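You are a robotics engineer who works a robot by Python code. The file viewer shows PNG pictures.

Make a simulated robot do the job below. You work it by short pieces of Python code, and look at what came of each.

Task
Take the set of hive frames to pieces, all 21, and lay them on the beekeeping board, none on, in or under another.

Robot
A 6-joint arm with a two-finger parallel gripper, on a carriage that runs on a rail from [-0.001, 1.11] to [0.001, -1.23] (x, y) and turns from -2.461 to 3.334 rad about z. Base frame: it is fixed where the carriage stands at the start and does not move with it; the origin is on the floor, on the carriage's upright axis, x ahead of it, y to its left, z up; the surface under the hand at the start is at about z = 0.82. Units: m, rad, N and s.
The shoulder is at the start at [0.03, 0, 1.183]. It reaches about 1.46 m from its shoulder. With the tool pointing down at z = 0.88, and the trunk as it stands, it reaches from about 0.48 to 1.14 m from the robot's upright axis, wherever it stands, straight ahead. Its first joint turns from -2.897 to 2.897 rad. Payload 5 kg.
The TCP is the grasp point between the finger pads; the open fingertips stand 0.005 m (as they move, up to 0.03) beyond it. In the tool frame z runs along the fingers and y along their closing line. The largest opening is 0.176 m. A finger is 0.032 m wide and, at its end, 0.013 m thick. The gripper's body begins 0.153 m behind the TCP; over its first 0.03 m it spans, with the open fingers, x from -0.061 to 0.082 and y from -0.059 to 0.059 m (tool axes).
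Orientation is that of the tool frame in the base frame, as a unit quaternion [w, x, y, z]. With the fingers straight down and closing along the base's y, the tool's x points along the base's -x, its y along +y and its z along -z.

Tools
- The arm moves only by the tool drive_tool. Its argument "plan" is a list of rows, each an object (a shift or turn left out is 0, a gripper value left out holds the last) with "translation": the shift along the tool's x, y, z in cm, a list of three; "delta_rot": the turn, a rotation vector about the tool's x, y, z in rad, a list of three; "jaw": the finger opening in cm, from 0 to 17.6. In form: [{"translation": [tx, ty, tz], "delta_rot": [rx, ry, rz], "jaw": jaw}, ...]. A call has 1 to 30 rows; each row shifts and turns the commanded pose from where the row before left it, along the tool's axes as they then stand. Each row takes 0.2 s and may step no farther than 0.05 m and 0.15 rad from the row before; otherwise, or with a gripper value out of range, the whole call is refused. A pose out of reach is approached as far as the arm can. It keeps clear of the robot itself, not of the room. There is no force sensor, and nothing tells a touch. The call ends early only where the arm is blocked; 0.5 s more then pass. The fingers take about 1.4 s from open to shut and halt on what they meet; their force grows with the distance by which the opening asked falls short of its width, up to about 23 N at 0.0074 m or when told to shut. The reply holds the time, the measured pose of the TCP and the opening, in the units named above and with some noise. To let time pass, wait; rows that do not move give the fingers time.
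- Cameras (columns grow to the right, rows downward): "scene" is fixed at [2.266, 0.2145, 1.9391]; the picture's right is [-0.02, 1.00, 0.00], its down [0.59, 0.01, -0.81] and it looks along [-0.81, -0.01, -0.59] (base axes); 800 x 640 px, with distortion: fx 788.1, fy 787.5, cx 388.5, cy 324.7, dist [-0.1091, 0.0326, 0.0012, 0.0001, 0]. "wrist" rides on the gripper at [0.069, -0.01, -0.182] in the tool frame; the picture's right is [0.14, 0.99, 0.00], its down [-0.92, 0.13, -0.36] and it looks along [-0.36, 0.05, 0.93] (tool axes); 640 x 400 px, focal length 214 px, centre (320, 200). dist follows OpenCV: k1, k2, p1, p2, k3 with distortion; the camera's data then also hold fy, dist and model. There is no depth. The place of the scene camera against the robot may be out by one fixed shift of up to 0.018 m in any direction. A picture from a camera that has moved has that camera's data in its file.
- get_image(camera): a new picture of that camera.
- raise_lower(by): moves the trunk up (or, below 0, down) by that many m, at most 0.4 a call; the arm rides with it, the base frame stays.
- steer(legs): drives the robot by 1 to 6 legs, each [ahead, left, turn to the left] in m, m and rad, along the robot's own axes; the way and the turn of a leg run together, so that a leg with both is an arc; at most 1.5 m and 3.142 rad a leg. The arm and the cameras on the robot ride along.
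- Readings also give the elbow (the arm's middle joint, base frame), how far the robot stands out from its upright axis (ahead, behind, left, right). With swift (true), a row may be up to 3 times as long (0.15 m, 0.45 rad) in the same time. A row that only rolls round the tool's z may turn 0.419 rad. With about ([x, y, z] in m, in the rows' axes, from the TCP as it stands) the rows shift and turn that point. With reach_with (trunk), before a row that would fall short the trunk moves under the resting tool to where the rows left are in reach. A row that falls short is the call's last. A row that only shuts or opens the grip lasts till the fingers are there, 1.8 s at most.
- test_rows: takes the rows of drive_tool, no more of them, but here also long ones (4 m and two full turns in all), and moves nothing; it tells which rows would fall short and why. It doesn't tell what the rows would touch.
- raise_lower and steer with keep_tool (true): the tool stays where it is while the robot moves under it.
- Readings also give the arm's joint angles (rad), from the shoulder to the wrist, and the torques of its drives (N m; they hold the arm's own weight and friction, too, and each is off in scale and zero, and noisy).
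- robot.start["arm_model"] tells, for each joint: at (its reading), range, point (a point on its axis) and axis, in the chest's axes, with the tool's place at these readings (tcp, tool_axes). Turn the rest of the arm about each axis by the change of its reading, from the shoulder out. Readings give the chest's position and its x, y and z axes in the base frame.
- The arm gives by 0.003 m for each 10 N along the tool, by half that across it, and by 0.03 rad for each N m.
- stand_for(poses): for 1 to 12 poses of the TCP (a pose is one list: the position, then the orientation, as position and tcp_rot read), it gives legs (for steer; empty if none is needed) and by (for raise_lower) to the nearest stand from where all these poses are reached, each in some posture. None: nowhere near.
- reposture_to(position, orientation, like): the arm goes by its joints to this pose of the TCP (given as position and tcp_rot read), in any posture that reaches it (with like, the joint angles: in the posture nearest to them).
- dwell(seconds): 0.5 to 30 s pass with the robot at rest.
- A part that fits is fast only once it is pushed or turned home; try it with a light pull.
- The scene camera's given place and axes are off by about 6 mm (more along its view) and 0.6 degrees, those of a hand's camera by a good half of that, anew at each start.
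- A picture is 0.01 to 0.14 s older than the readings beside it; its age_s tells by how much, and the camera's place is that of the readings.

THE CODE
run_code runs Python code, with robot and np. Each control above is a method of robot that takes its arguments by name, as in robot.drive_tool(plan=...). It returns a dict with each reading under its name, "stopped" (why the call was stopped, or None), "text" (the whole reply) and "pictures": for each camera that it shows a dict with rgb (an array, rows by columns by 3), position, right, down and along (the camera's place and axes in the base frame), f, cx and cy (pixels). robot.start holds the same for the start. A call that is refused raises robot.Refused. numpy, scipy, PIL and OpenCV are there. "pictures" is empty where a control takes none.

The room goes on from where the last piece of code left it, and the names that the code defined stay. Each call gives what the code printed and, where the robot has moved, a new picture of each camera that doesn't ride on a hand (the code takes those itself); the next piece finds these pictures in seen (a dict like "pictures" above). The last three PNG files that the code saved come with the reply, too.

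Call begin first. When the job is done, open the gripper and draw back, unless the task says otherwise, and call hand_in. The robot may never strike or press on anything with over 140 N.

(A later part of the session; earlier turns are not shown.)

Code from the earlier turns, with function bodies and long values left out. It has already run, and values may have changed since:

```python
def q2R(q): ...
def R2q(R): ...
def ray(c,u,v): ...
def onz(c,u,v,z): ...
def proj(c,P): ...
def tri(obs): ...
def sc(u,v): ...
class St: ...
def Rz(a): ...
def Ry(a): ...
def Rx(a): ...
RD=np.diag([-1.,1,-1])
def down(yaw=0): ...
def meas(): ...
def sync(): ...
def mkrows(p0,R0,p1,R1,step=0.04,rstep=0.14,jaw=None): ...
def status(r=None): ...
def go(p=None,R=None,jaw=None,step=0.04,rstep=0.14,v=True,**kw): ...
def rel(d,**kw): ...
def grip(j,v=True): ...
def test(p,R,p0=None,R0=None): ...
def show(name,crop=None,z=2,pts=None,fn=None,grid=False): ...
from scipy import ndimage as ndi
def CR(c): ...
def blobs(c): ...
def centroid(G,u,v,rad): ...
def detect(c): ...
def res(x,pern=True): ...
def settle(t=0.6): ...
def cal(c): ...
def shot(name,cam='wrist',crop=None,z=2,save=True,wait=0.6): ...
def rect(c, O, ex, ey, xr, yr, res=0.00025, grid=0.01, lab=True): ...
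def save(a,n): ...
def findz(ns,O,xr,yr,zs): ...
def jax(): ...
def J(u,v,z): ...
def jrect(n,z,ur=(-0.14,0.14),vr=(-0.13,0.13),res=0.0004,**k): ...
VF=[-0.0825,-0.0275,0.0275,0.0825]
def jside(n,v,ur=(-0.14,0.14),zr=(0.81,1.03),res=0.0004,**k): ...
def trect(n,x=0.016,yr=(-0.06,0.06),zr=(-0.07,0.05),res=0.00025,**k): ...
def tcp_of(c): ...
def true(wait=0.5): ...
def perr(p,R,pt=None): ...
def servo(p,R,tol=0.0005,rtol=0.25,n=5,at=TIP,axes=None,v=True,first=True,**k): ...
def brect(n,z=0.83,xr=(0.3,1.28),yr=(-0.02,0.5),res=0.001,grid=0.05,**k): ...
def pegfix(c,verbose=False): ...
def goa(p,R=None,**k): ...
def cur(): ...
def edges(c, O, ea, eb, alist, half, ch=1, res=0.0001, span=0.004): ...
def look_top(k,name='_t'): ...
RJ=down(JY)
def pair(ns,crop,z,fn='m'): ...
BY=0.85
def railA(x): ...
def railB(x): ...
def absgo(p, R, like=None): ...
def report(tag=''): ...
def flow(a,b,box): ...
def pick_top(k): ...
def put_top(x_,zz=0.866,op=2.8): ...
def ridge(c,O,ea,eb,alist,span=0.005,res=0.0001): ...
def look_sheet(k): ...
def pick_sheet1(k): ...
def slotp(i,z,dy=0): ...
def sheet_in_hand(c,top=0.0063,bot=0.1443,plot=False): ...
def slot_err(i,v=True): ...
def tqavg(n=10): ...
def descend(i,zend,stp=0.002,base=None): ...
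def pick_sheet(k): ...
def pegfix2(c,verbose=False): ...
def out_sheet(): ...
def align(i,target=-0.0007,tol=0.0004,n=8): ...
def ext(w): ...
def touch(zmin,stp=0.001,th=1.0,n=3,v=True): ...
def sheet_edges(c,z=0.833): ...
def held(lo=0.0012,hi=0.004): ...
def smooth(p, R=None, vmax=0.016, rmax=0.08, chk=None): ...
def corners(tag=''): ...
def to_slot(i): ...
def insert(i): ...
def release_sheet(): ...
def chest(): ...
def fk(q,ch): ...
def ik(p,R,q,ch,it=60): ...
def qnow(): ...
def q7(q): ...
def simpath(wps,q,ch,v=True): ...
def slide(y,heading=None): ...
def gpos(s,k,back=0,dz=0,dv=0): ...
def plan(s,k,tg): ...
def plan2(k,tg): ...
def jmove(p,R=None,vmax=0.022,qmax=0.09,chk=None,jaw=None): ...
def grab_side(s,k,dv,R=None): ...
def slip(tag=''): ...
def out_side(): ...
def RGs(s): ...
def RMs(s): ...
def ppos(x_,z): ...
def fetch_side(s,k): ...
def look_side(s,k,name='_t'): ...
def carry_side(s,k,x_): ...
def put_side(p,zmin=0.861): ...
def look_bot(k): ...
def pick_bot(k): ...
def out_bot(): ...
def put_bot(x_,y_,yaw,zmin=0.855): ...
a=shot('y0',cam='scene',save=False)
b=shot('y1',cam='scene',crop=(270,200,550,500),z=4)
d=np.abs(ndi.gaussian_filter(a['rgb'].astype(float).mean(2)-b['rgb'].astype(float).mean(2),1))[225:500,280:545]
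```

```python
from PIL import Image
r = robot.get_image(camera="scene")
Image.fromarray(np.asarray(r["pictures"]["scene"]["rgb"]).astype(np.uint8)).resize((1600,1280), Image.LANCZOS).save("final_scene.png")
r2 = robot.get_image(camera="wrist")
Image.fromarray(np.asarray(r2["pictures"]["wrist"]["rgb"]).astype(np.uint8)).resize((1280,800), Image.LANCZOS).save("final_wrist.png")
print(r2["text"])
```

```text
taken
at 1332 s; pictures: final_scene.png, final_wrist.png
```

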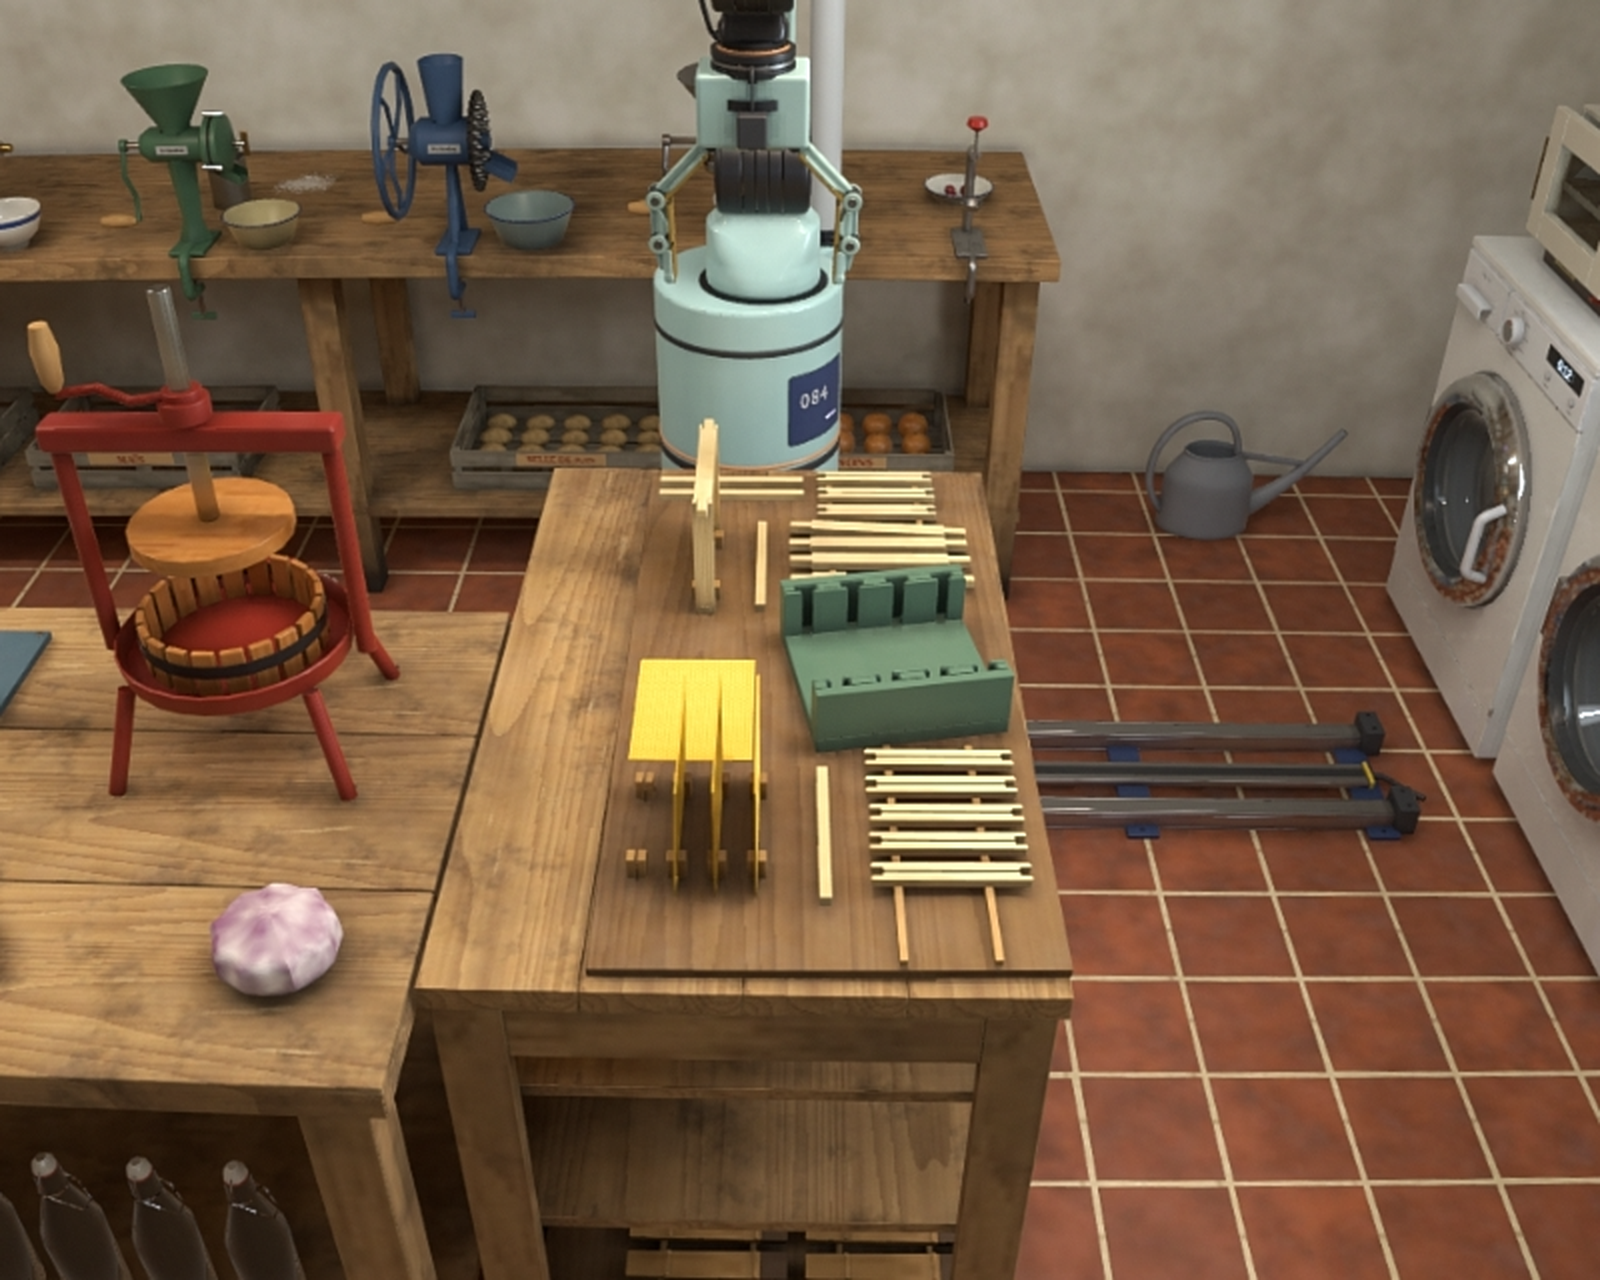

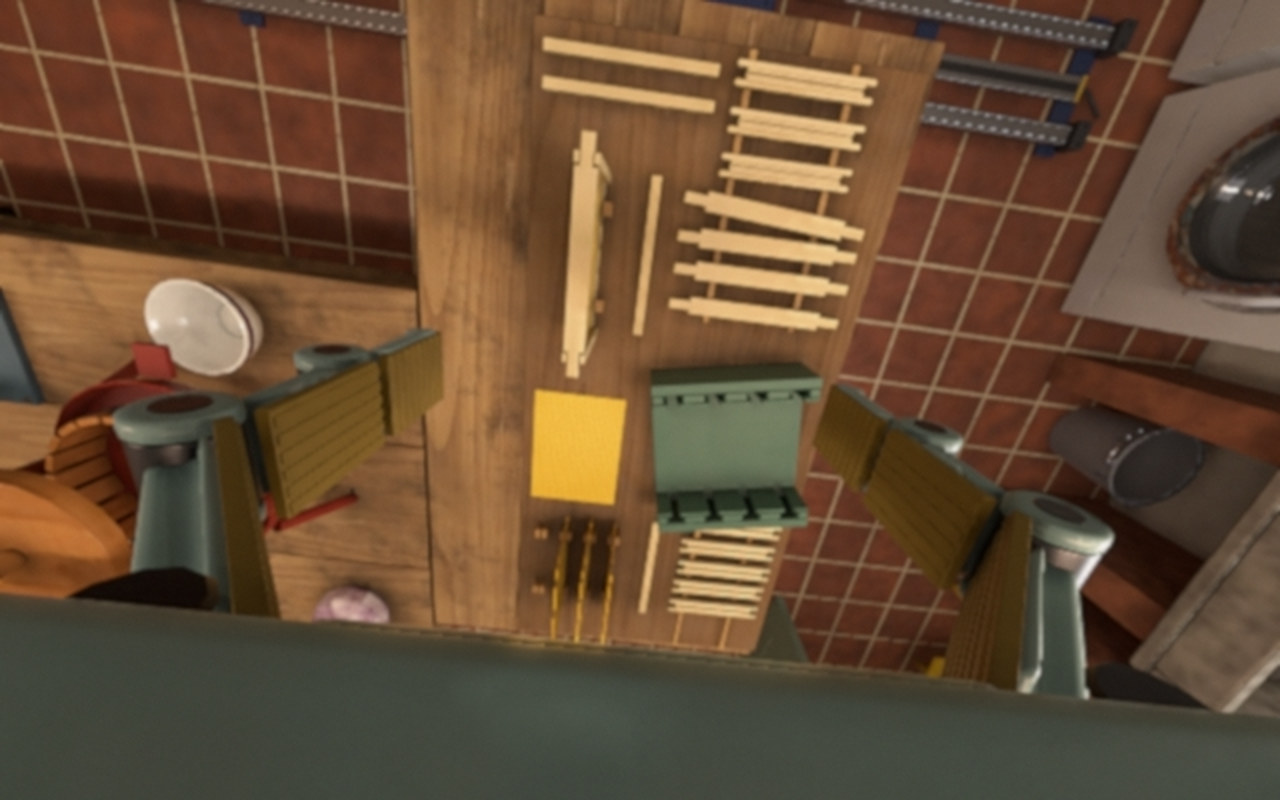

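Request:
hand_in()

```text
Handed in.
```

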